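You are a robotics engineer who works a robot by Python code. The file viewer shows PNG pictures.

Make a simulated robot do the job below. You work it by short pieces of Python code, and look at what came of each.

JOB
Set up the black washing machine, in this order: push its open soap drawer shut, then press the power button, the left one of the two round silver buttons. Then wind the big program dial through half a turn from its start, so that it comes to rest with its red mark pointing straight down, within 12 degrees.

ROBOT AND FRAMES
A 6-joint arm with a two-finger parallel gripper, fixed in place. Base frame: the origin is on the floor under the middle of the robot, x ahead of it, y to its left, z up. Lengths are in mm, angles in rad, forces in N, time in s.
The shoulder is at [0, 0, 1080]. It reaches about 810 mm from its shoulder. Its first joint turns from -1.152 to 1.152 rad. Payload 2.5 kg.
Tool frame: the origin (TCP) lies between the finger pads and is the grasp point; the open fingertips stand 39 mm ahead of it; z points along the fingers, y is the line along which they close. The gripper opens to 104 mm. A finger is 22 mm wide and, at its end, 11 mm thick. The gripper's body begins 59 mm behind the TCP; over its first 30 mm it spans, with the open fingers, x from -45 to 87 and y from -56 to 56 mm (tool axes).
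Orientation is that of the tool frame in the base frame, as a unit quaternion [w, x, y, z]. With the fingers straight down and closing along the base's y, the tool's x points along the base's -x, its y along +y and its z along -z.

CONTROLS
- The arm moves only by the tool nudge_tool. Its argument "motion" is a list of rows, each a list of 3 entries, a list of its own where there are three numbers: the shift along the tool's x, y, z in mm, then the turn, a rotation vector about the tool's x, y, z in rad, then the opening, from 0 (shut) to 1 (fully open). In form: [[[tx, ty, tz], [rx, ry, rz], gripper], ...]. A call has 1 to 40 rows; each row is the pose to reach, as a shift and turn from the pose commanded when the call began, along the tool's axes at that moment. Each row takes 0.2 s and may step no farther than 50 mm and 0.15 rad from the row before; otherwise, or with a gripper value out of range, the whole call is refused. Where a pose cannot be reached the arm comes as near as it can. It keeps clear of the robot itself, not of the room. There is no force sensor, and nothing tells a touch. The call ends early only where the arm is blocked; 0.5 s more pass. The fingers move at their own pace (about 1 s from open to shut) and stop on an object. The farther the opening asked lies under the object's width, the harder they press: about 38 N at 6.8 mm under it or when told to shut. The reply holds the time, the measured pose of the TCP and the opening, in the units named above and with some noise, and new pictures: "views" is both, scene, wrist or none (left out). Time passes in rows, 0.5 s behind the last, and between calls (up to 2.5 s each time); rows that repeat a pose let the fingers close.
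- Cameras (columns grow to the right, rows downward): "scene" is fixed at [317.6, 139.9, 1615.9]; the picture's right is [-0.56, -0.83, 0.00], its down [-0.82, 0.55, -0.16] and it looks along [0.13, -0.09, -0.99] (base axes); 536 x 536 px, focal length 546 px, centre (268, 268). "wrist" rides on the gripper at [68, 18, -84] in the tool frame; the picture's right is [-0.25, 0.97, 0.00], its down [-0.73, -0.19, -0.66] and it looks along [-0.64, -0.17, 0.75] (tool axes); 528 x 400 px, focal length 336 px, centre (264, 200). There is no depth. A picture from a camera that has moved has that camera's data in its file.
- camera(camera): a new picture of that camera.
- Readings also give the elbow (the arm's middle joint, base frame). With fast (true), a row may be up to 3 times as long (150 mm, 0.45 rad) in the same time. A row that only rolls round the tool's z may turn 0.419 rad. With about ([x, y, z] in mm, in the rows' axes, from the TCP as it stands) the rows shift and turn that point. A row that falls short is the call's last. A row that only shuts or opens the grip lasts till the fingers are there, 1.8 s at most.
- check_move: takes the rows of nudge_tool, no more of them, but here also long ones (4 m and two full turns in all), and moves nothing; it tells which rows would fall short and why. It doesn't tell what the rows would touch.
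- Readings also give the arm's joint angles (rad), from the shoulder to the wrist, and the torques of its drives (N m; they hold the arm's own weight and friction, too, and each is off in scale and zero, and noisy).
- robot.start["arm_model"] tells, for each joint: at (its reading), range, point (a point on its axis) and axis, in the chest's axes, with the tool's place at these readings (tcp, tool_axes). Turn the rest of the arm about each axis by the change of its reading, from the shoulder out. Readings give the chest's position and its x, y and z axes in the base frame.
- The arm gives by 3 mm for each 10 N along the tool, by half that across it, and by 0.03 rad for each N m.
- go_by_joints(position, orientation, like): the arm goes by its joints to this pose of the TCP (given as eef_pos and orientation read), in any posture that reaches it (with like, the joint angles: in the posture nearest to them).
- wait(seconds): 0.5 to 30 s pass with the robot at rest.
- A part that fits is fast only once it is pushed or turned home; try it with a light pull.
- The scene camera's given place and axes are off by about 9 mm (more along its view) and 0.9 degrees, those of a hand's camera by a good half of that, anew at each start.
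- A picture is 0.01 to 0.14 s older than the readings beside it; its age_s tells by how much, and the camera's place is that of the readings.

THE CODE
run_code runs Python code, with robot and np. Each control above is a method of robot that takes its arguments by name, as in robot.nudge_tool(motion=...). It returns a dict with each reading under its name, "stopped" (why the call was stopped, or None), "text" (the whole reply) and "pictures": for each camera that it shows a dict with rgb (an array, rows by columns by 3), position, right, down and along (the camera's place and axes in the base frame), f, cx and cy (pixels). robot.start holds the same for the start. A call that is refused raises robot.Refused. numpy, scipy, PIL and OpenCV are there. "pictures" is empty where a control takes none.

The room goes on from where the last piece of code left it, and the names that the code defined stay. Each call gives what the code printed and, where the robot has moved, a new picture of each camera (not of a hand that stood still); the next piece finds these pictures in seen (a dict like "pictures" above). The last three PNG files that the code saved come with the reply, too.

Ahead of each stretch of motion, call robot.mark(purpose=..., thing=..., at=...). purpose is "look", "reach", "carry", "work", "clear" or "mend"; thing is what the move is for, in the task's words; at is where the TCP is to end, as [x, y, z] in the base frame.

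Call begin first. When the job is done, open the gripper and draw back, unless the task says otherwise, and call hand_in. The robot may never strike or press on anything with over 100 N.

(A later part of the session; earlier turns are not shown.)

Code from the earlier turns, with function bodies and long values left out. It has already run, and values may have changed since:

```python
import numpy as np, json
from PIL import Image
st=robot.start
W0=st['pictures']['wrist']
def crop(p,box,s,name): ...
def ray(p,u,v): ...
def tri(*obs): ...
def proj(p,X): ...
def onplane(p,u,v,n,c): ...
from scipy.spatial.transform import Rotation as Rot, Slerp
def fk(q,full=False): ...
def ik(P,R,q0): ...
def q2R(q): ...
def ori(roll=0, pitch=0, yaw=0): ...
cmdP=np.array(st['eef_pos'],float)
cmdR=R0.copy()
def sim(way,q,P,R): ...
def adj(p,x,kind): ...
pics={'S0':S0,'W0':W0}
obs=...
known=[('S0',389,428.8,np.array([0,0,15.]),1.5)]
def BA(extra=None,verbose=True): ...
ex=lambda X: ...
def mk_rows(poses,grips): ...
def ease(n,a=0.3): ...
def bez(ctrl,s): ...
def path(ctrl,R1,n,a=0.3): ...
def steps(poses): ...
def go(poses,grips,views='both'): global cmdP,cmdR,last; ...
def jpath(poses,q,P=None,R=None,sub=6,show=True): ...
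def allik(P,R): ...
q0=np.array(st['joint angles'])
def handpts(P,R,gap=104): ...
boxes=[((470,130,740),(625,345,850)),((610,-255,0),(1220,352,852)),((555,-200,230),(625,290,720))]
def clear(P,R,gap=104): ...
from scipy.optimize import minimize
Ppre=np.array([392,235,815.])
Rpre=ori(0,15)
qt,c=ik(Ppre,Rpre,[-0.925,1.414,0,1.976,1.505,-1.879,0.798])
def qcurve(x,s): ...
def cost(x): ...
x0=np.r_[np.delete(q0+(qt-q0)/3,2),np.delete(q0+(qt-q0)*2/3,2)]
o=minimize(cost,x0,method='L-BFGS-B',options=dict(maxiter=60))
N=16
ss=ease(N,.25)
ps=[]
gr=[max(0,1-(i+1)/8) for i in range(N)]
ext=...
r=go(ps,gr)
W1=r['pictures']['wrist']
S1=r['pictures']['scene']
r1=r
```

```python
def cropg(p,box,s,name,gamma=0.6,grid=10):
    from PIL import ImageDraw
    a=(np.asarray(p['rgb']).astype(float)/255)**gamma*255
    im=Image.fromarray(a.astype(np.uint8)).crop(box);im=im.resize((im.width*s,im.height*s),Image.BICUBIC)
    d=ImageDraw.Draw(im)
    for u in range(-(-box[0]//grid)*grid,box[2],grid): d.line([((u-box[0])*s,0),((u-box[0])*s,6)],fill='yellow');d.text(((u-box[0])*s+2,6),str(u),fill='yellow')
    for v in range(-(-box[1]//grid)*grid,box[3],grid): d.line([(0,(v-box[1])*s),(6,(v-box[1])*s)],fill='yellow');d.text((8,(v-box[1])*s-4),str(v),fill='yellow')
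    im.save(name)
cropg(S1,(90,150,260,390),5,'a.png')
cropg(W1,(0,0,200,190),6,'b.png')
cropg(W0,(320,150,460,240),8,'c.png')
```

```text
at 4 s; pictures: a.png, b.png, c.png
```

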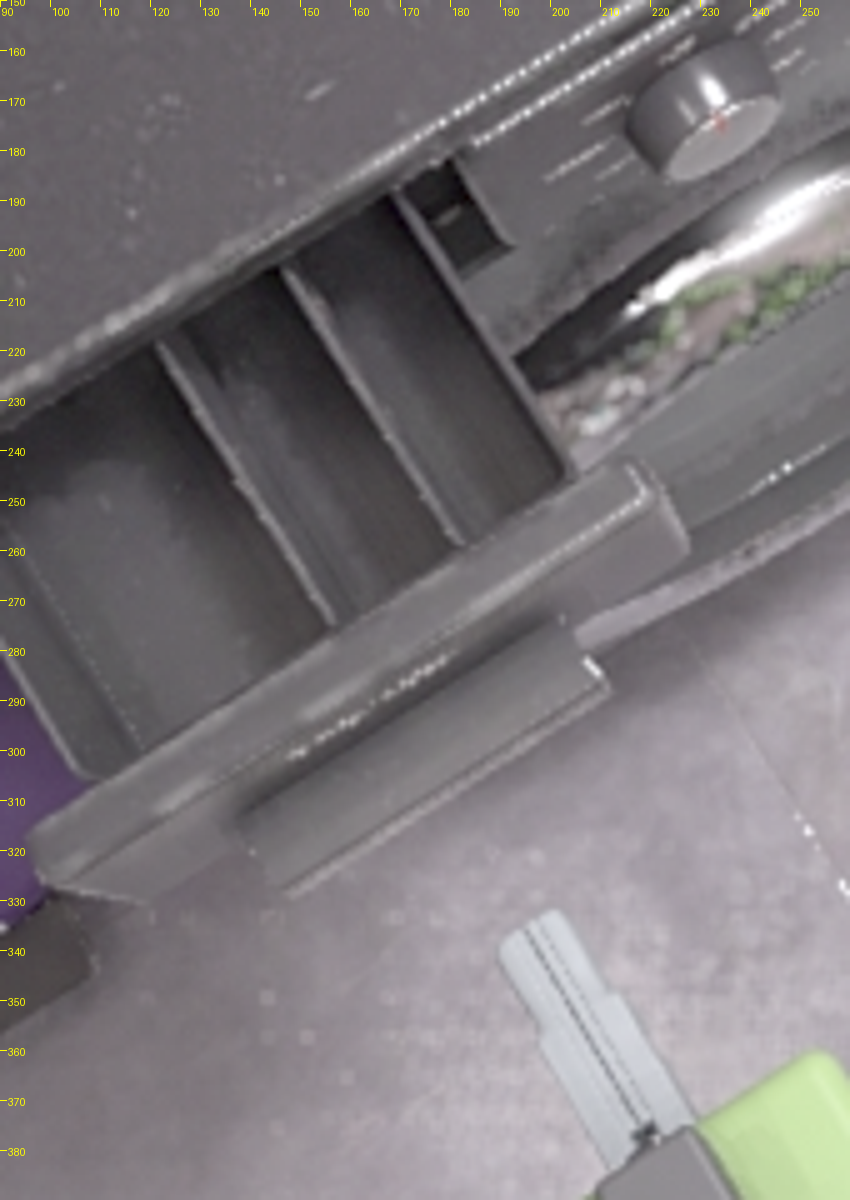

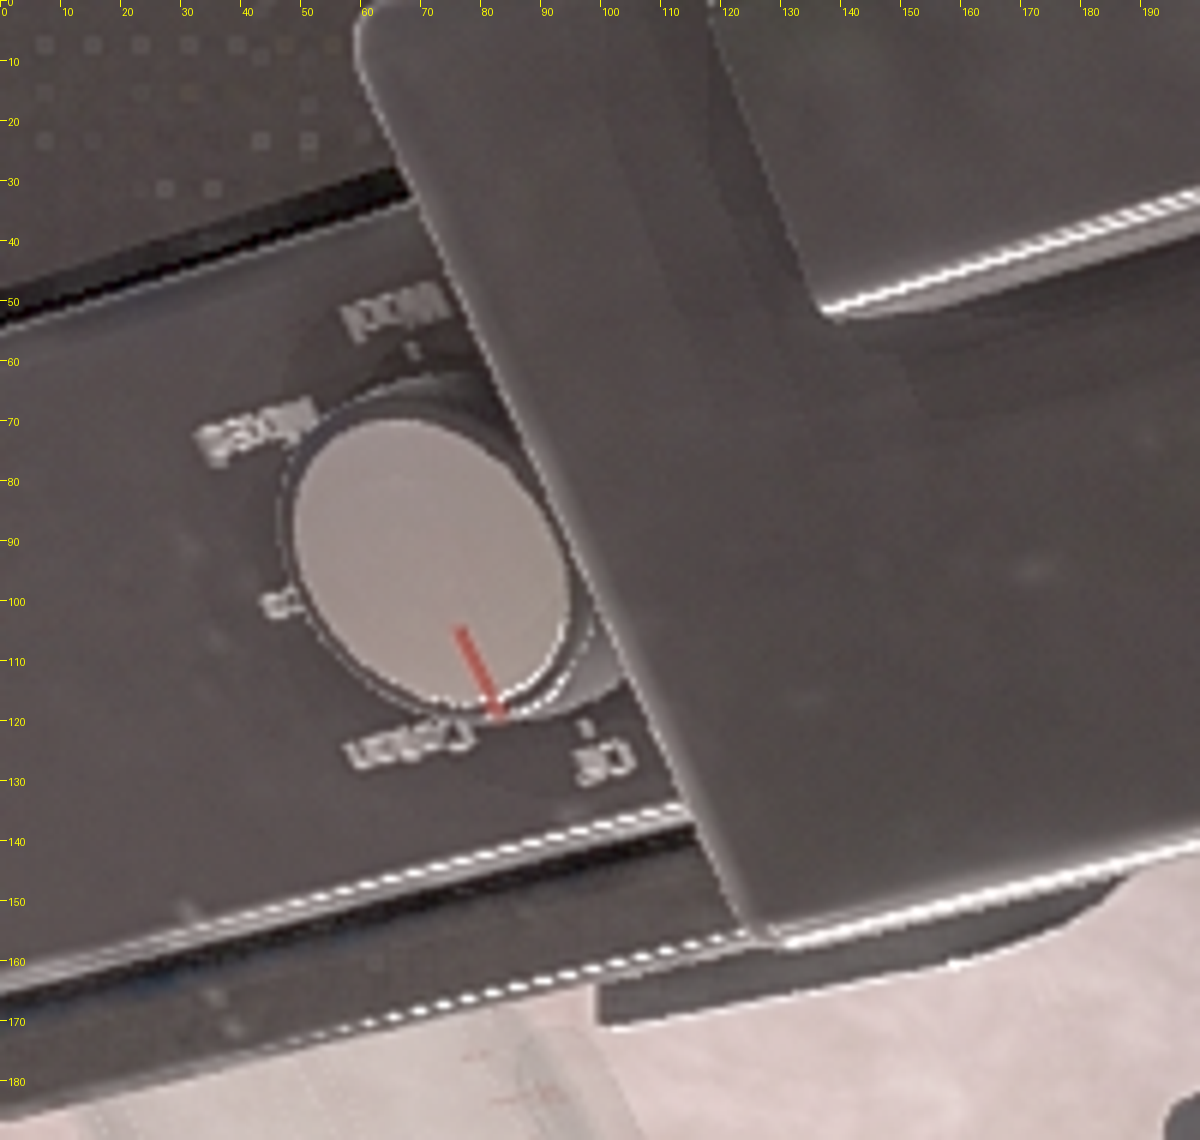

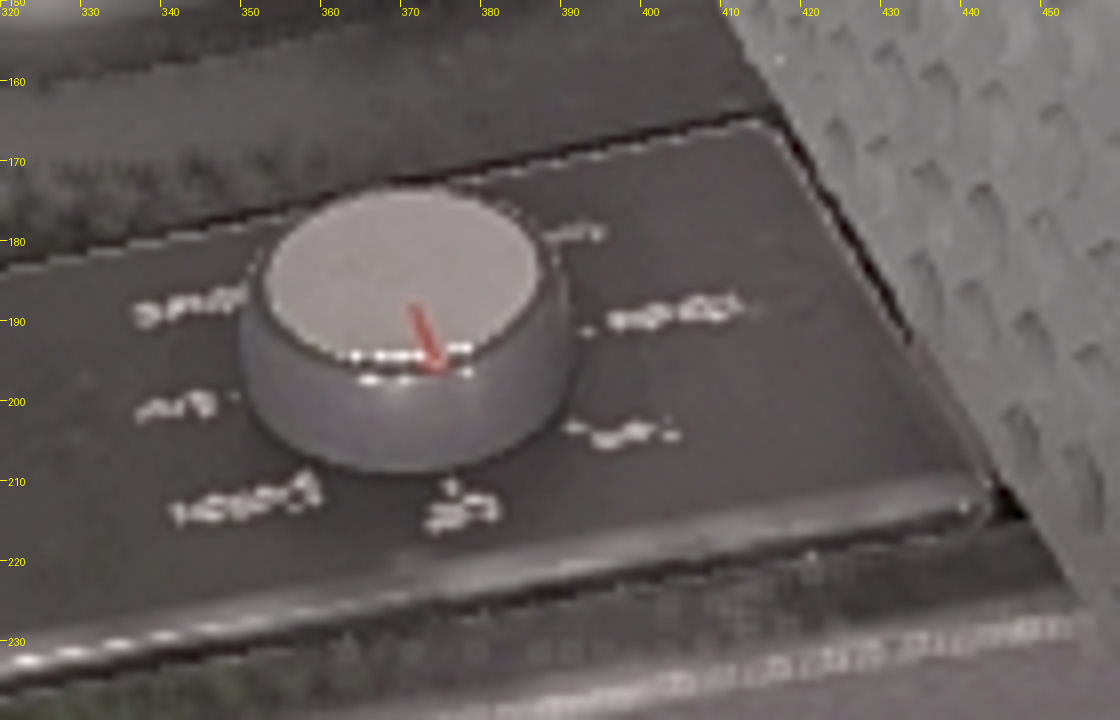

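```python
pics['W1']=W1
obs['dial']=[('S0',234.3,178.3),('W0',370.3,184),('W1',72,93.7)]
obs['mIn']=[('W0',371.8,188.2),('W1',76.7,104.3)]
obs['mOut']=[('W0',375,196.5),('W1',83.3,119.5),('S0',233.6,172)]
obs['offT']=[('W0',376.5,210.8),('W1',97.7,121.2)]
obs['dTR']=[('W1',126,156.5),('S0',219.5,249)]
obs['dTL']=[('W1',458,81),('S0',100,326)]
obs['dBR']=[('W1',60,3),('S0',227.5,259.5)]
obs['lipR']=[('W1',138,52.5),('S0',210,285.5),('W0',487.5,61)]
obs['txt8']=[('W1',315,85),('S0',149.5,300)]
def toolpt(r,p): return np.array(r['eef_pos'])+q2R(r['orientation'])@np.array(p,float)
known+= [('S0',195,334.5,toolpt(r1,[-11,0,39]),1.0),('W1',247,120,toolpt(r1,[11,0,39]),3)]
ex=lambda X:[(X['power'][2]-X['start'][2])/.7,(X['dispA'][2]-X['dispB'][2])/1,(X['dTR'][2]-X['dTL'][2])/2,(X['dTR'][0]-X['dBR'][0])/2]
xc,C,X=BA(ex)
print('cL',onplane(C['S0'],50,255,[0,0,1],X['cR'][2]))
for nm,uv in dict(panTL=(184.5,179),panTR=(385,54)).items(): print(nm,onplane(C['S0'],*uv,[0,0,1],X['dTR'][2]))
print('side of tray',onplane(C['S0'],169,188,[0,0,1],825),onplane(C['S0'],204.5,244,[0,0,1],825),onplane(C['S0'],76,250,[0,0,1],825),onplane(C['S0'],105.5,303.5,[0,0,1],825))
```

```text
cost 41.35398270051521 [-10.056   1.455   1.536   0.005  -0.027  -0.004] [ 1.755 -0.623  2.767 -0.023  0.003  0.007]
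power [ 619.  -101.6  766.2] [4.8 3.1 7.1] [[-0.2, 0.1], [-0.2, 0.1]]
start [ 618.8 -206.1  766.2] [4.8 4.3 7.1] [[0.1, -0.0], [0.1, 0.0]]
dial [601.5  54.1 780.8] [2.3 1.9 2.4] [[0.4, 0.2], [0.2, 0.4], [0.0, -0.1]]
cR [ 625.9 -249.5  849.2] [5.2 5.  6.2] [[0.0, -0.0], [0.0, -0.0]]
lipR [479.  179.1 768.1] [2.3 1.2 1.2] [[0.0, -0.1], [0.7, 0.5], [0.2, 0.6]]
panLB [626.8 127.3 731.8] [4.  2.2 6. ] [[0.0, -0.1], [0.0, -0.0]]
dispA [ 619.2 -121.7  792.9] [4.8 3.2 6.5] [[-0.1, 0.9], [-0.3, 1.0]]
dispB [ 619.1 -180.6  793. ] [4.8 3.9 6.5] [[-0.1, -0.7], [0.1, -0.9]]
mIn [600.3  54.  790.4] [2.5 2.  2.4] [[0.4, 0.3], [-0.3, -0.0]]
mOut [601.6  53.  804.8] [2.2 1.9 2.4] [[-0.7, 0.5], [0.5, -0.2], [0.3, 1.1]]
offT [619.8  53.8 811.6] [2.5 2.  2.5] [[0.3, 0.2], [-0.3, -0.1]]
dTR [506.4 132.7 825.6] [2.4 1.8 1.5] [[1.1, 0.1], [2.8, -0.7]]
dTL [505.5 344.7 827.7] [2.7 1.3 1.5] [[-0.7, -0.4], [-0.9, 2.3]]
dBR [507.2 134.6 732.6] [2.5 1.6 1.6] [[-0.2, 0.1], [-0.4, 0.5]]
txt8 [504.1 264.8 810. ] [2.8 1.  1.4] [[0.0, -0.0], [0.0, -0.0]]
[[0.6, -1.4], [2.4, 4.6], [0.5, 2.8], [1.0, 2.9], [0.3, -0.7], [-3.3, -5.1], [-1.9, -24.4]]
cL [630.682 345.661 849.183]
panTL [628.278 122.729 825.646]
panTR [ 625.837 -245.437  825.646]
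side of tray [629.599 149.728 825.   ] [526.666 151.112 825.   ] [625.366 315.59  825.   ] [532.055 319.318 825.   ]
at 4 s; pictures: none, as the robot has not moved
```

```python
known=known[:5]
xc,C,X=BA(ex)
def ray_tool(Cp,r,u,v):
    o,d=ray(Cp,u,v);R=q2R(r['orientation']);return R.T@(o-np.array(r['eef_pos'])),R.T@d
def at_axis(Cp,r,u,v,ax,val):
    o,d=ray_tool(Cp,r,u,v);return o+d*(val-o[ax])/d[ax]
print('scene tip',at_axis(C['S0'],r1,195,334.5,0,-11),'finger step',at_axis(C['S0'],r1,205,352,0,-11),'finger root',at_axis(C['S0'],r1,219,376,0,-11))
print('wrist shut tip',at_axis(C['W1'],r1,247,120,0,11),'pad rear',at_axis(C['W1'],r1,236,291,0,11),at_axis(C['W1'],r1,229,292,0,11))
for uv,y in (((126,128.5),-52),((149.5,168),-52),((388,66),52),((388,116),52),((44,259),-52),((92,298),-52),((478,173),52),((468,238),52)):
    print(uv,at_axis(C['W0'],st,*uv,1,y))
cropg(W1,(150,100,330,330),5,'a.png',0.5)
cropg(W0,(370,40,528,260),5,'b.png',0.7)
cropg(W0,(0,110,180,350),5,'c.png',0.7)
```

```text
cost 9.612302674464406 [-1.433  6.807  3.889  0.005 -0.033 -0.014] [ 1.805  3.15   1.314 -0.006  0.005 -0.001]
power [615.  -99.6 764.4] [4.9 3.  6.8] [[-0.1, 0.0], [-0.1, -0.0]]
start [ 615.7 -203.8  764.4] [4.9 4.3 6.8] [[0.2, -0.0], [0.2, 0.0]]
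dial [596.4  55.9 779.4] [2.2 1.9 2. ] [[0.1, -0.1], [0.3, 0.1], [-0.1, -0.0]]
cR [ 622.5 -246.1  848.8] [5.3 4.9 5.9] [[-0.0, 0.0], [-0.0, 0.0]]
lipR [473.2 180.  768.2] [2.  1.2 1.1] [[-0.2, 0.0], [-0.3, 0.1], [0.1, 0.1]]
panLB [620.6 129.2 730. ] [4.  2.3 5.9] [[0.1, -0.2], [0.1, -0.1]]
dispA [ 614.9 -119.3  791.9] [4.9 3.2 6.2] [[-0.0, 0.8], [-0.2, 0.9]]
dispB [ 615.4 -178.1  792.1] [4.9 3.9 6.3] [[0.0, -0.7], [0.2, -0.9]]
mIn [595.8  55.7 788.9] [2.3 2.  2. ] [[0.4, 0.3], [-0.3, -0.1]]
mOut [596.8  54.9 803.3] [2.1 1.9 2. ] [[-0.6, 0.2], [0.2, 0.0], [-0.2, 0.6]]
offT [615.8  55.6 809.7] [2.4 2.  2.1] [[0.3, 0.2], [-0.3, -0.1]]
dTR [500.5 135.1 824.4] [2.2 1.7 1.3] [[0.6, -0.0], [1.3, -0.4]]
dTL [498.4 343.3 825.2] [2.5 1.3 1.3] [[-0.3, -0.2], [-0.3, 0.6]]
dBR [501.  135.9 732.9] [2.3 1.6 1.4] [[-0.3, 0.1], [-0.9, 0.3]]
txt8 [496.1 264.8 808.2] [2.7 1.1 1.2] [[0.1, -0.0], [0.2, -0.1]]
[[-0.4, -1.4], [3.2, 1.4], [2.2, -0.8], [-0.9, 1.5], [-1.6, -2.0]]
scene tip [-11.     -1.455  20.952] finger step [-11.     -1.328 -10.005] finger root [-11.     -1.5   -51.112]
wrist shut tip [11.     1.405 16.815] pad rear [ 11.      1.703 -49.574] [ 11.      0.323 -49.562]
(126, 128.5) [ 11.681 -52.     37.177]
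(149.5, 168) [ -8.861 -52.     37.232]
(388, 66) [11.049 52.    36.874]
(388, 116) [-9.634 52.    37.694]
(44, 259) [ 12.303 -52.    -30.534]
(92, 298) [ -8.211 -52.    -29.321]
(478, 173) [ 13.021  52.    -29.597]
(468, 238) [ -5.976  52.    -30.961]
at 4 s; pictures: a.png, b.png, c.png
```

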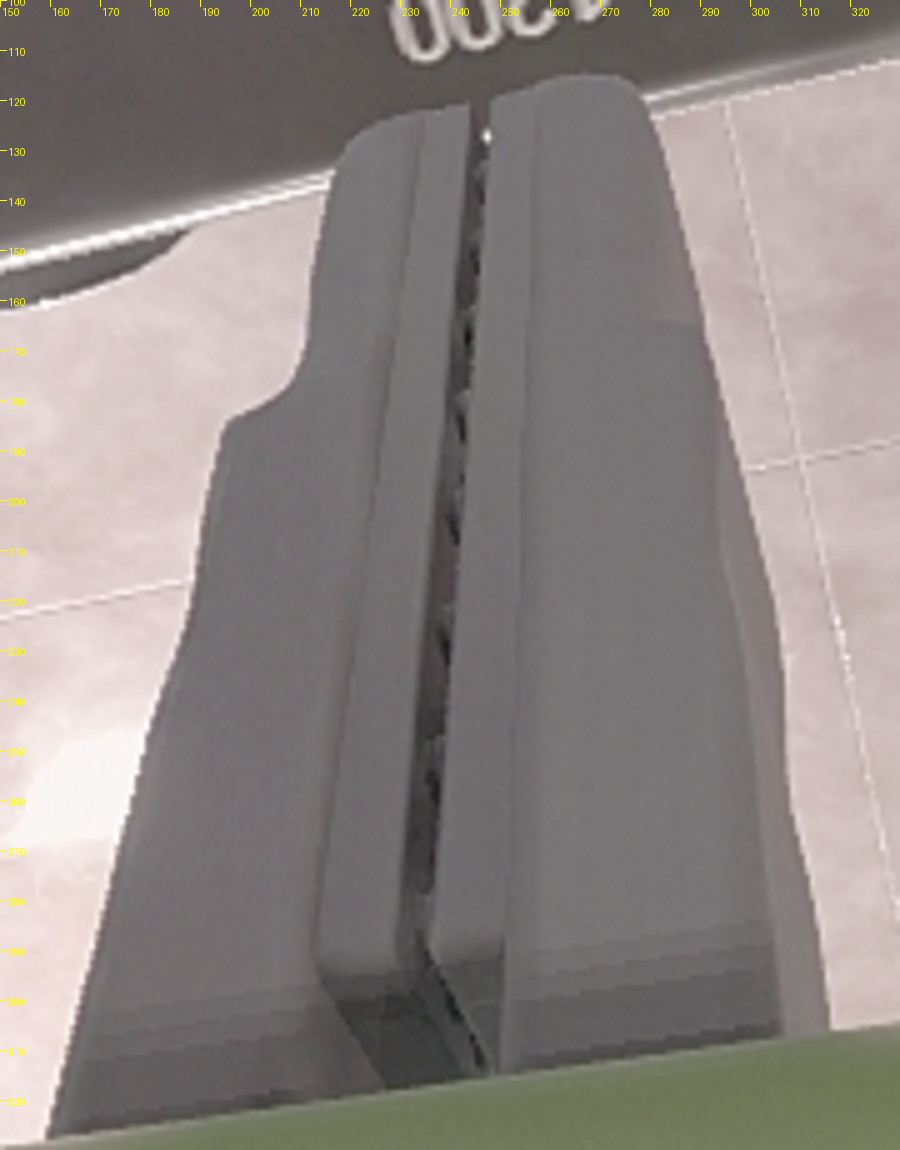

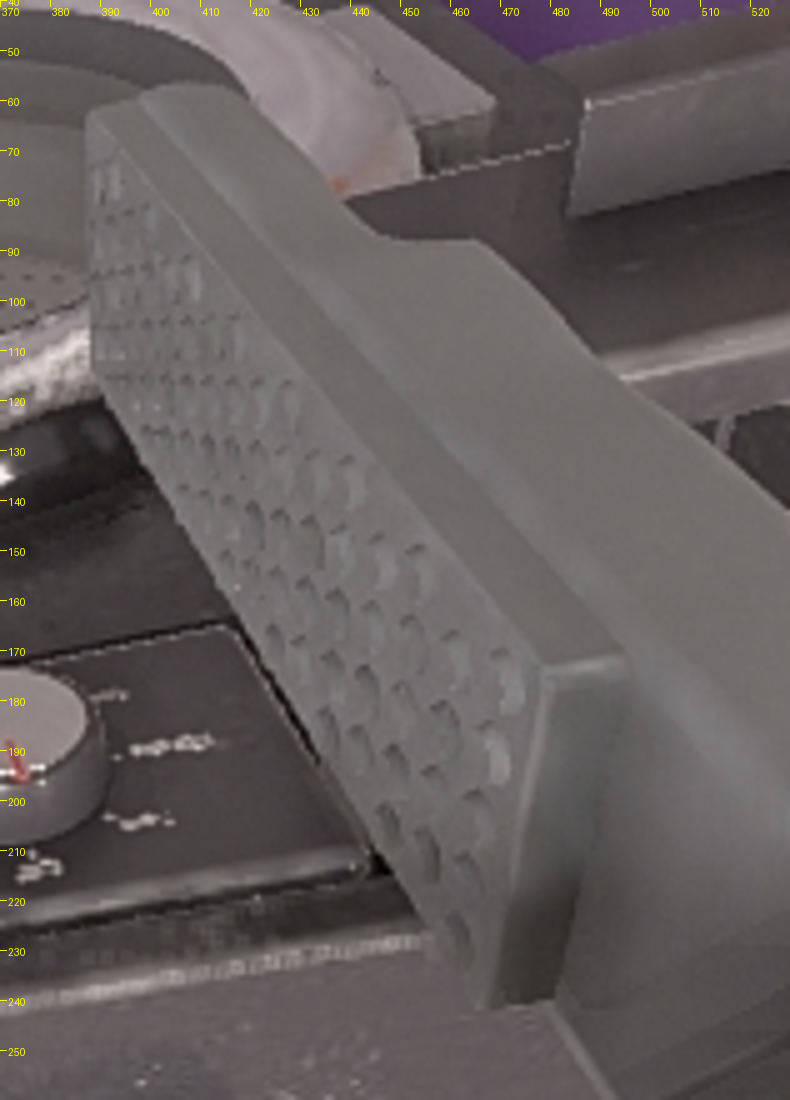

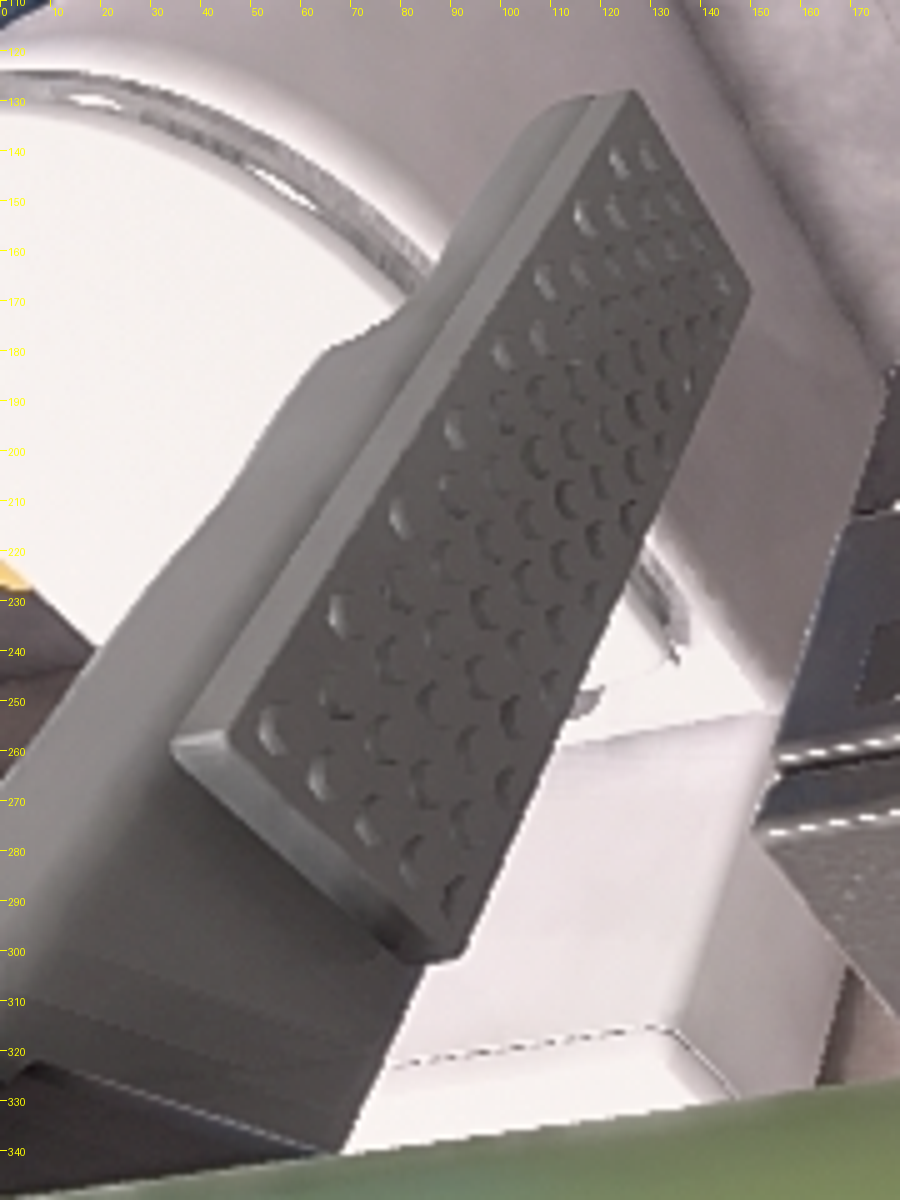

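```python
Pend=np.array([596,238,799.]);ps=[]
for s in ease(15,.3):
    x=cmdP[0]+(Pend[0]-cmdP[0])*s;w=min(1,(x-cmdP[0])/60);w=w*(2-w)
    ps.append((np.array([x,cmdP[1]+(Pend[1]-cmdP[1])*w,cmdP[2]+(Pend[2]-cmdP[2])*w]),cmdR))
robot.mark(purpose="work",thing="soap drawer",at=Pend.tolist())
r=go(ps,[0]*len(ps))
W2=r['pictures']['wrist'];S2=r['pictures']['scene'];r2=r
cropg(S2,(40,130,260,310),5,'a.png',0.6)
cropg(W2,(0,0,528,400),2,'b.png',0.6,50)
```

```text
t: 6.8
eef_pos: [593.8, 238.2, 799.1]
orientation: [0.608, -0.001, 0.794, 0.001]
finger_gap: 0.2
joint angles: [-0.545, 1.449, 0.0, 1.304, 0.958, -1.152, 0.077]
joint torques: [1.6, -11.78, -0.02, -3.03, -0.23, -1.08, 0.11]
elbow: [284.4, 168.8, 1094.1]
joints allow a turn about the tool's z of: [2.793, -2.967]
chest position: [-0.4, -0.3, 1079.5]
chest axes: [[1.0, 0.0, 0.0001], [0.0, 1.0, 0.0], [-0.0001, 0.0, 1.0]]
err [-2.2  0.2  0.1] [-0.003  0.002 -0.   ]
at 7 s; pictures: scene, wrist, a.png, b.png
```

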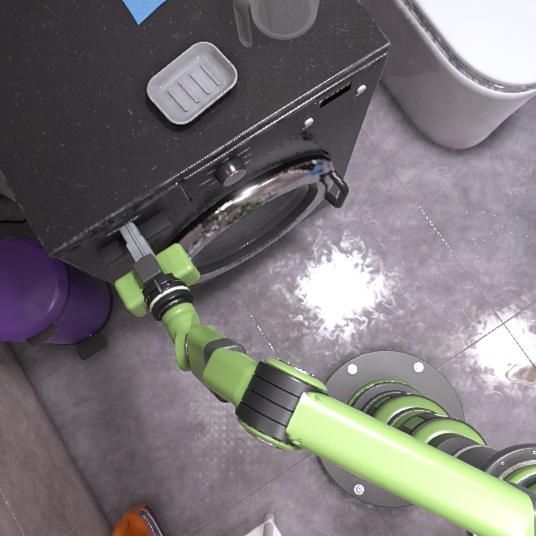

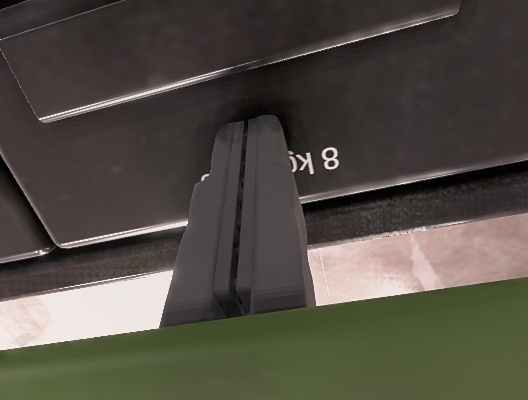

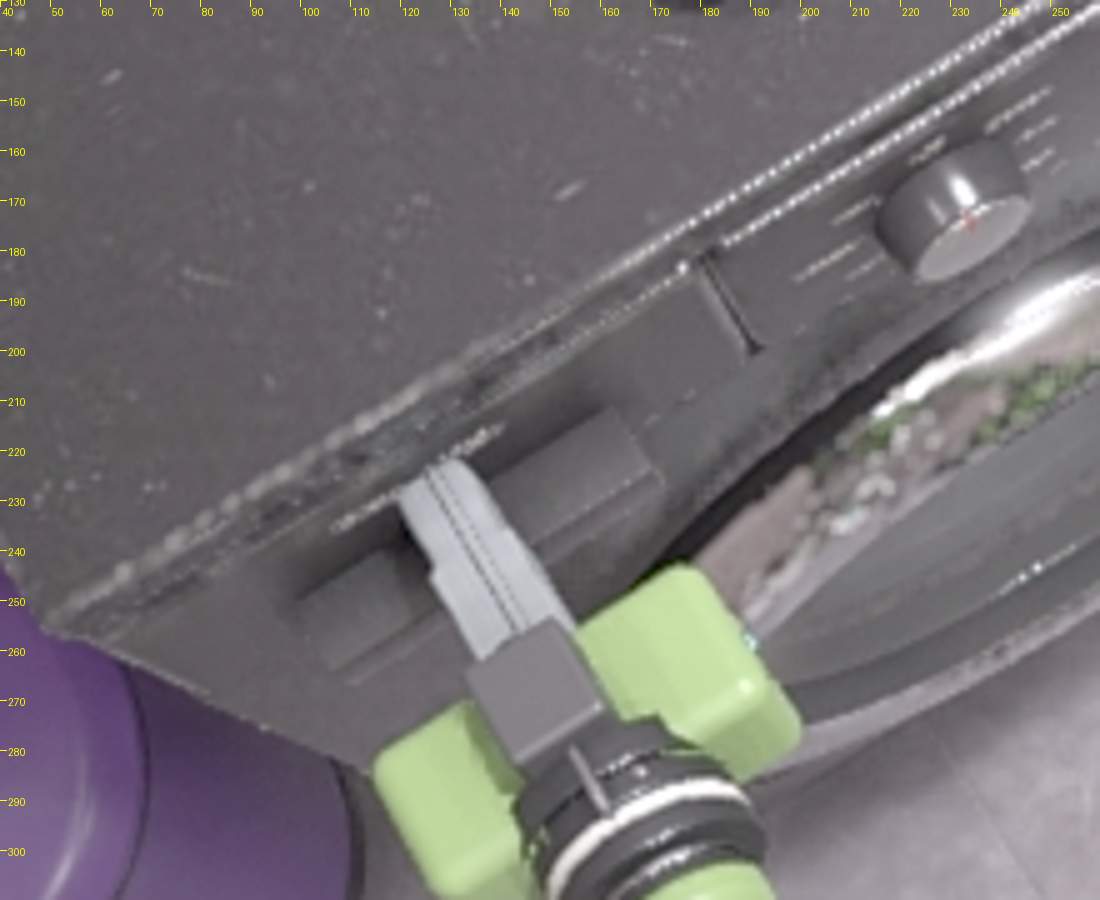

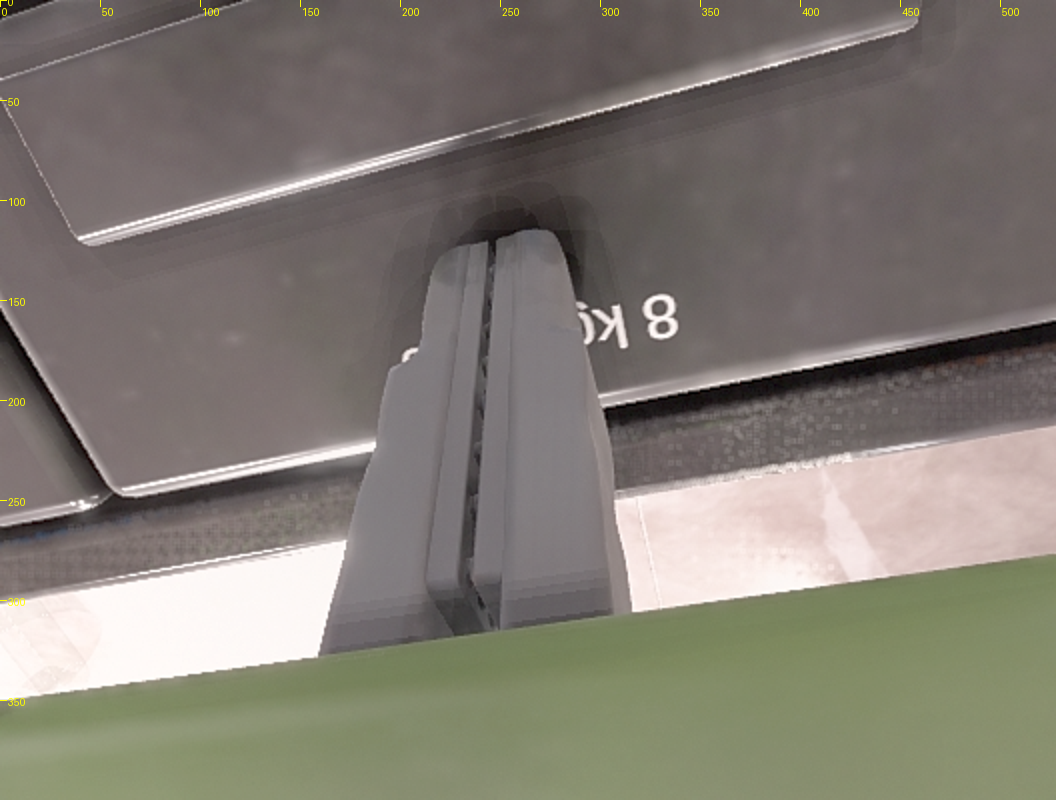

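```python
Pb=np.array([556,-99.6,764.4])
n=17;sl=Slerp([0,1],Rot.from_matrix([cmdR,ori(-90)]));ps=[]
for s,s2 in zip(ease(n,.25),np.r_[0,ease(n-1,.22)]):
    ps.append((bez([cmdP,(490,238,806),(515,-60,770),Pb],s),sl(min(1,s2)).as_matrix()))
print(steps(ps));print([ (p+R@[0,0,19]).round(0).tolist() for p,R in ps])
ck=robot.check_move(motion=mk_rows(ps,[0]*n))['text'];print(ck)
if 'every row' in ck:
    robot.mark(purpose="reach",thing="power button",at=Pb.tolist())
    r=go(ps,[0]*n)
    W3=r['pictures']['wrist'];S3=r['pictures']['scene'];r3=r
    cropg(S3,(40,20,400,320),3,'a.png',0.6,20)
    cropg(W3,(0,0,528,400),2,'b.png',0.6,50)
```

```text
(np.float64(37.56118963933057), 0.1272303075290163)
[[611.0, 238.0, 794.0], [603.0, 237.0, 795.0], [591.0, 232.0, 795.0], [576.0, 220.0, 795.0], [561.0, 198.0, 794.0], [551.0, 170.0, 792.0], [544.0, 137.0, 789.0], [540.0, 102.0, 786.0], [540.0, 64.0, 782.0], [541.0, 27.0, 778.0], [545.0, -8.0, 774.0], [551.0, -41.0, 771.0], [558.0, -68.0, 768.0], [565.0, -85.0, 766.0], [571.0, -94.0, 765.0], [574.0, -98.0, 765.0], [575.0, -100.0, 764.0]]
every row is in reach
t: 10.5
eef_pos: [556.1, -100.7, 765.7]
orientation: [-0.498, 0.501, -0.5, 0.501]
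finger_gap: 0.2
joint angles: [0.278, 1.627, 0.0, 1.491, 0.323, -1.876, -0.969]
joint torques: [0.31, -10.12, -0.27, -1.07, -0.03, -0.9, -0.02]
elbow: [314.3, -90.8, 1034.6]
joints allow a turn about the tool's z of: [3.84, -1.92]
chest position: [-0.3, -0.3, 1079.5]
chest axes: [[1.0, 0.0, 0.0], [0.0, 1.0, 0.0], [0.0, 0.0, 1.0]]
err [ 0.1 -1.1  1.3] [-0.002  0.002 -0.004]
at 11 s; pictures: scene, wrist, a.png, b.png
```

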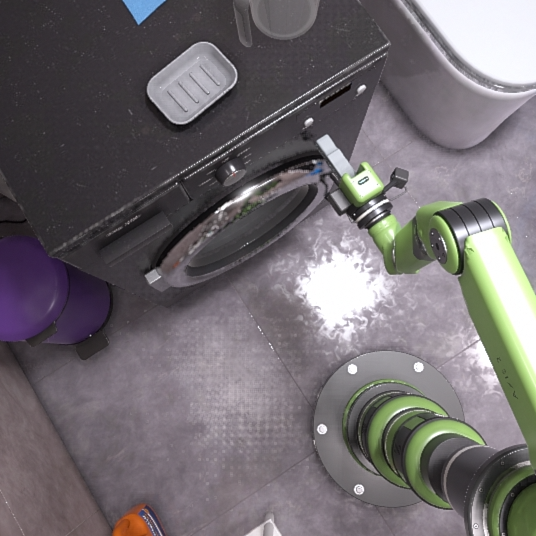

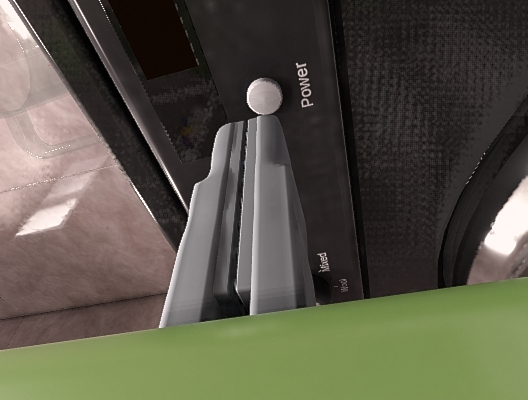

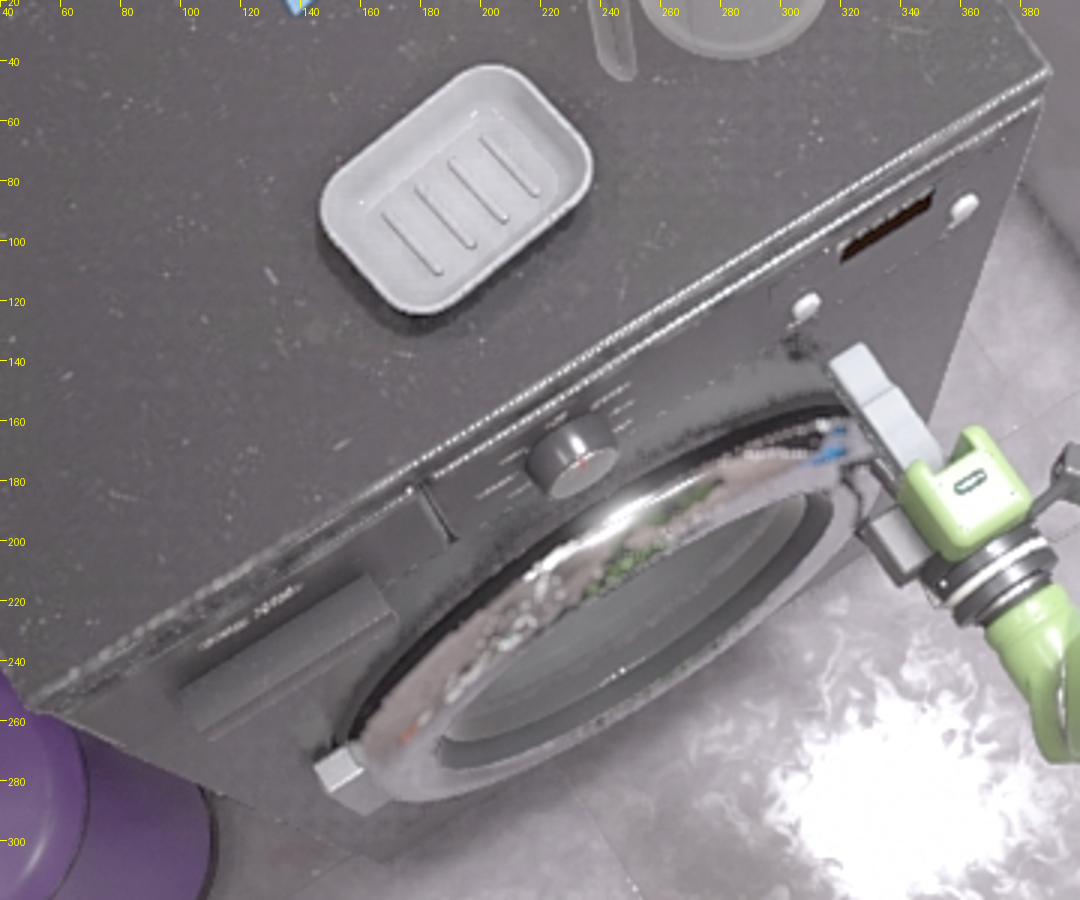

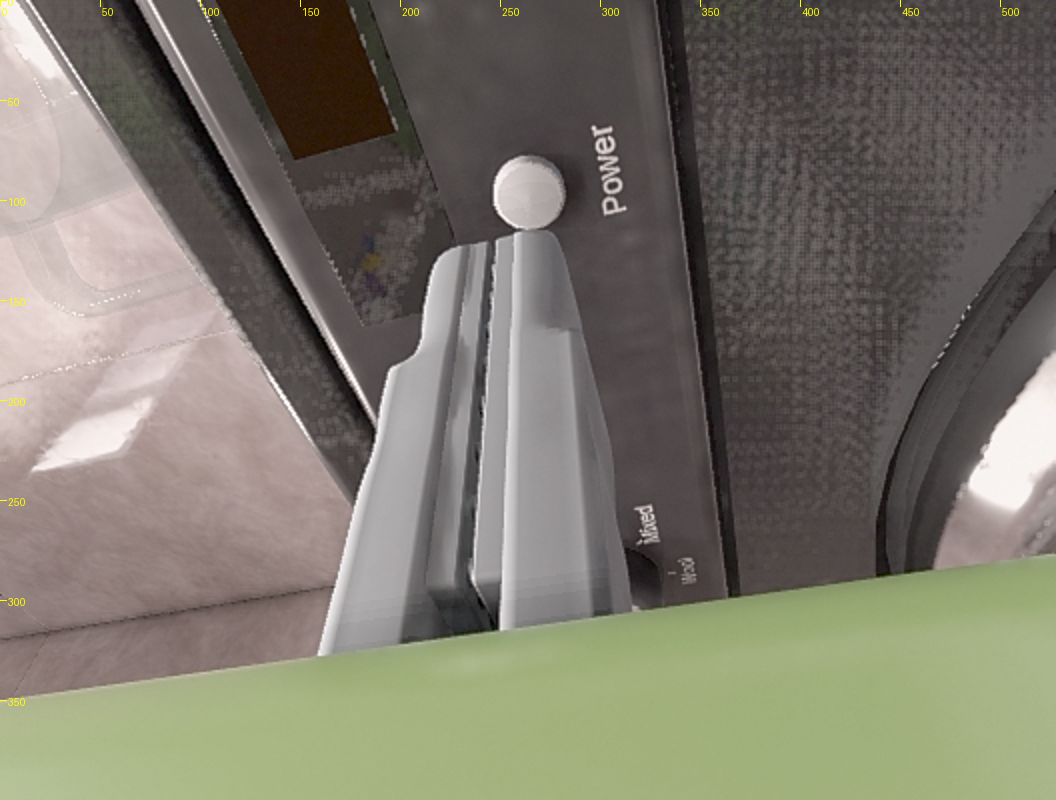

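```python
pics['W3']=W3;pics['W2']=W2
obs['power']=[('S0',309.3,122.8),('W0',257.5,208),('W3',264.7,98.5)]
obs['dispA']=[('S0',320.3,107.7),('W0',243.5,224),('W3',198,66)]
obs['dispC']=[('W0',243.3,235.5),('W3',147,80)]
obs['woolT']=[('W1',68.8,58.3),('W3',336,286.5)]
obs['panTL']=[('W2',45,253),('W0',442,214),('S0',183,179.5)]
known=known[:5]
ex=lambda X:[(X['power'][2]-X['start'][2])/.7,(X['dispA'][2]-X['dispB'][2])/1,(X['dTR'][2]-X['dTL'][2])/2,(X['dTR'][0]-X['dBR'][0])/2,(X['woolT'][0]-X['offT'][0])/.5,(X['woolT'][1]-X['offT'][1])/.5]
xc,C,X=BA(ex)
print('scene tip',at_axis(C['S0'],r3,322,137.5,1,-9),'wrist tip',at_axis(C['W3'],r3,247,120,0,11))
cropg(W3,(230,60,330,130),10,'a.png',1)
```

```text
cost 13.468798611852652 [-1.041  9.014  5.664  0.006 -0.032 -0.012] [1.788 4.231 0.743 0.004 0.001 0.   ]
power [ 612.2 -100.5  761. ] [1.7 1.  0.9] [[0.2, 0.2], [0.1, 0.3], [0.1, -0.0]]
start [ 613.6 -205.4  761. ] [2.1 1.9 1.2] [[0.5, 0.0], [0.4, 0.2]]
dial [595.2  55.5 776.4] [1.7 1.3 1.3] [[-0.1, -0.1], [0.5, 0.3], [-0.4, -0.0]]
cR [ 620.4 -247.6  845.9] [4.  3.3 4.6] [[0.2, -0.0], [0.1, -0.0]]
lipR [471.5 180.1 766.9] [1.4 1.  0.8] [[-0.3, -0.0], [-0.4, 0.3], [0.2, 0.3]]
panLB [619.5 128.8 726. ] [3.5 1.8 5.4] [[-0.0, 0.0], [-0.0, 0.0]]
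dispA [ 614.9 -120.4  785.2] [1.7 0.9 0.9] [[-0.7, 1.1], [0.5, 0.0], [-0.4, -0.3]]
dispB [ 615.5 -181.   785.5] [2.3 1.8 1.4] [[0.0, -1.2], [0.3, -1.4]]
mIn [594.7  55.4 785.9] [2.  1.5 1.3] [[0.7, 0.5], [-0.5, -0.1]]
mOut [595.8  54.4 800.3] [1.7 1.3 1.3] [[-0.4, 0.3], [-0.0, 0.0], [-0.4, 0.5]]
offT [615.8  54.9 806.4] [1.2 1.2 1.3] [[0.4, 0.7], [-0.2, -0.4]]
dTR [499.1 135.1 822.5] [1.8 1.3 1. ] [[0.6, 0.1], [1.0, -0.4]]
dTL [497.1 342.6 823.9] [2.2 1.3 1. ] [[-0.2, -0.3], [-0.2, 0.6]]
dBR [499.6 135.7 731.2] [1.9 1.4 1. ] [[-0.3, 0.1], [-1.0, 0.3]]
txt8 [494.8 264.5 806.8] [2.4 1.  0.9] [[0.1, -0.0], [0.2, -0.1]]
dispC [ 613.7 -120.4  808.3] [1.8 0.9 1.1] [[-0.3, 0.2], [0.1, 0.1]]
woolT [615.9  55.  746.6] [1.2 1.2 0.9] [[-0.4, -0.5], [-0.5, 0.3]]
panTL [619.2 125.2 824.9] [1.3 1.2 0.9] [[0.5, 0.1], [-0.6, -0.8], [0.7, -0.2]]
[[-0.5, -1.9], [5.0, 2.6], [4.4, 0.5], [-0.3, 2.3], [-1.4, -0.9]]
scene tip [-1.17 -9.   19.44] wrist tip [11.     1.344 16.389]
at 11 s; pictures: a.png
```

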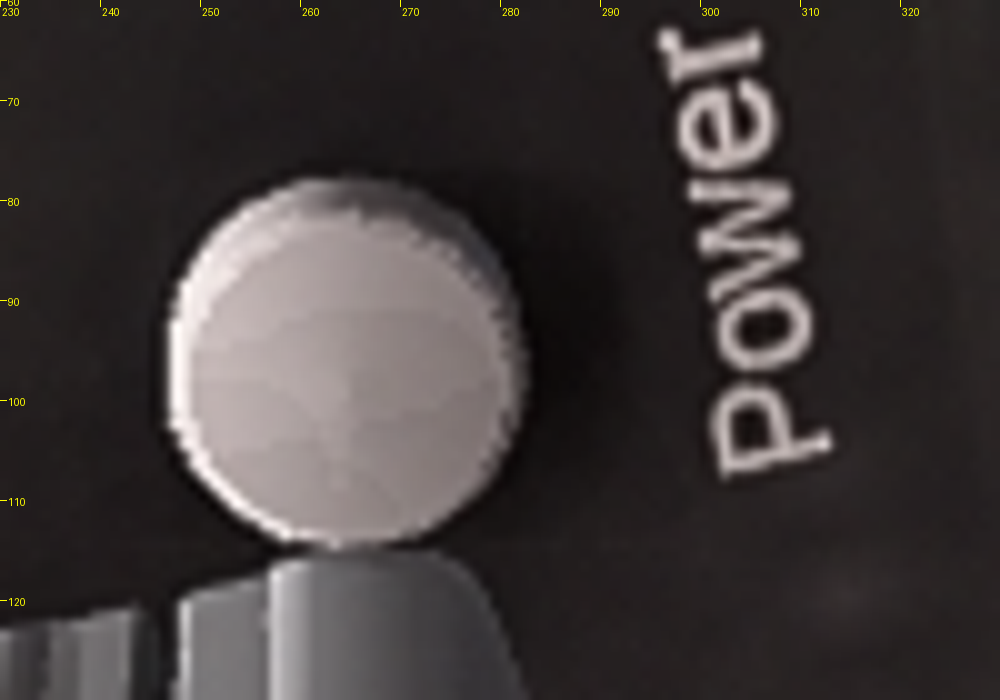

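```python
Pp=np.array([598.5,-100,761.])
ps=path([(572,-100,761),(585,-100,761),Pp],cmdR,6,.35)
robot.mark(purpose="work",thing="power button",at=Pp.tolist())
r=go(ps,[0]*len(ps))
W4=r['pictures']['wrist'];S4=r['pictures']['scene'];r4=r
cropg(S4,(270,50,400,170),7,'a.png',0.8,20)
cropg(W4,(0,0,528,400),2,'b.png',0.8,50)
```

```text
t: 12.1
eef_pos: [593.0, -99.3, 761.4]
orientation: [-0.498, 0.5, -0.5, 0.502]
finger_gap: 0.2
joint angles: [0.251, 1.662, 0.0, 1.314, 0.26, -1.689, -1.019]
joint torques: [-0.82, -11.4, -0.18, -3.43, -0.03, -0.1, 0.11]
elbow: [316.9, -82.8, 1023.7]
joints allow a turn about the tool's z of: [4.014, -1.92]
chest position: [-0.6, -0.3, 1079.5]
chest axes: [[1.0, 0.0, 0.0003], [0.0, 1.0, 0.0], [-0.0003, 0.0, 1.0]]
err [-5.5  0.7  0.4] [-0.     0.004 -0.004]
at 12 s; pictures: scene, wrist, a.png, b.png
```

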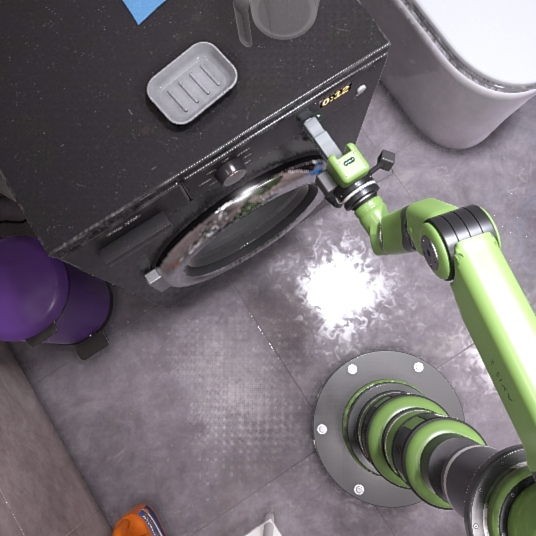

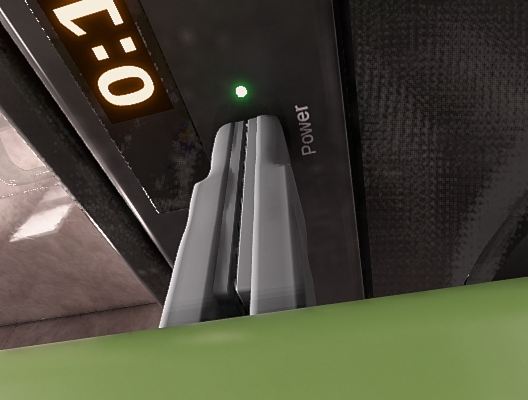

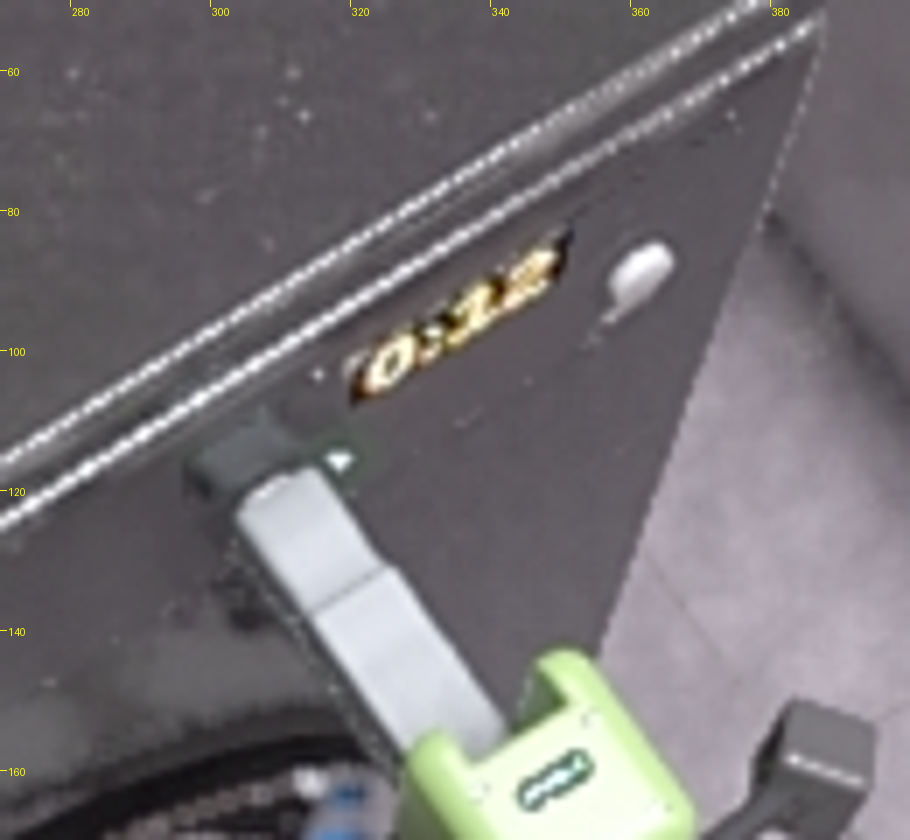

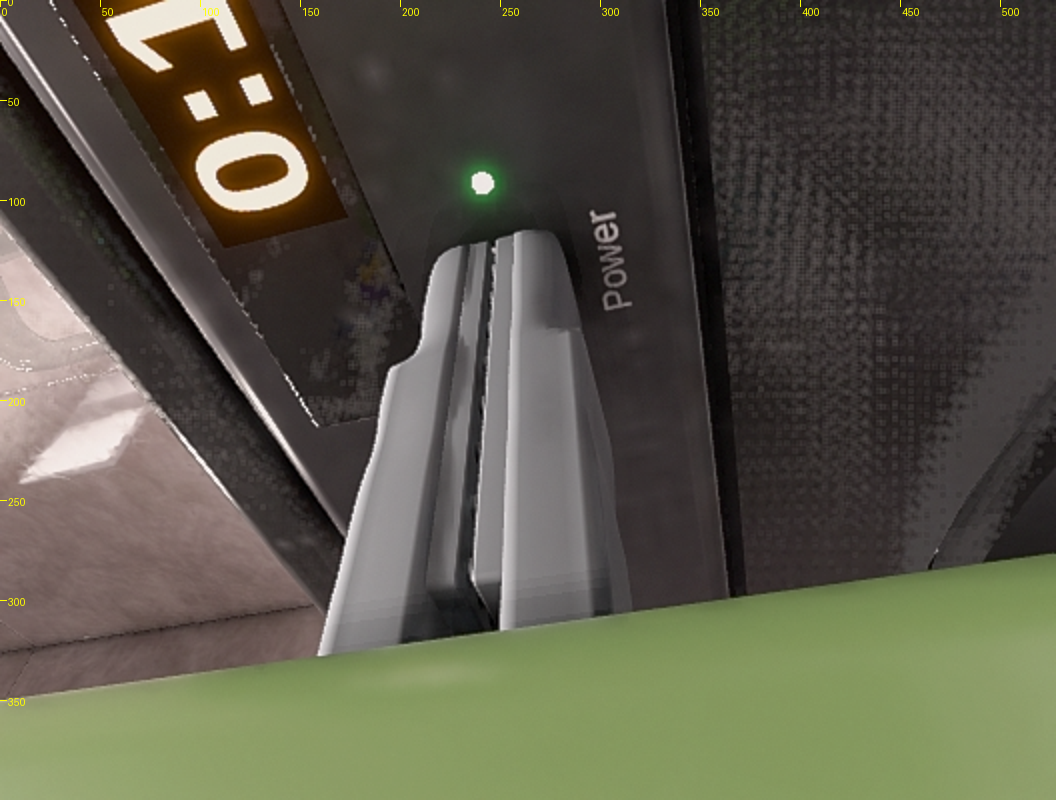

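```python
Pd=np.array([545,55,776.5])
n=10;ps=path([(520,-100,761),(515,50,776),Pd],cmdR,n,.3)
gr=[0,0,0]+[72/104]*7
print(steps(ps),[p.round(0).tolist() for p,R in ps])
robot.mark(purpose="reach",thing="program dial",at=Pd.tolist())
r=go(ps,gr)
W5=r['pictures']['wrist'];S5=r['pictures']['scene'];r5=r
cropg(S5,(180,70,380,270),5,'a.png',0.8,20)
cropg(W5,(100,0,420,330),4,'b.png',0.7,20)
```

```text
(np.float64(33.269318423659136), 3.5760557644884734e-16) [[593.0, -100.0, 761.0], [578.0, -96.0, 761.0], [558.0, -82.0, 763.0], [541.0, -56.0, 765.0], [531.0, -24.0, 769.0], [528.0, 8.0, 772.0], [531.0, 35.0, 774.0], [537.0, 50.0, 776.0], [543.0, 54.0, 776.0], [545.0, 55.0, 776.0]]
t: 14.3
eef_pos: [545.8, 55.6, 775.7]
orientation: [0.499, -0.498, 0.502, -0.501]
finger_gap: 72.1
joint angles: [-0.166, 1.588, 0.0, 1.609, 0.829, -1.991, -0.904]
joint torques: [-0.21, -10.72, -0.16, -1.1, -0.03, -0.83, -0.06]
elbow: [325.5, 53.4, 1047.0]
joints allow a turn about the tool's z of: [3.84, -2.094]
chest position: [-0.3, -0.3, 1079.5]
chest axes: [[1.0, 0.0, 0.0], [0.0, 1.0, 0.0], [0.0, 0.0, 1.0]]
err [ 0.8  0.6 -0.8] [-0.     0.006  0.002]
at 14 s; pictures: scene, wrist, a.png, b.png
```

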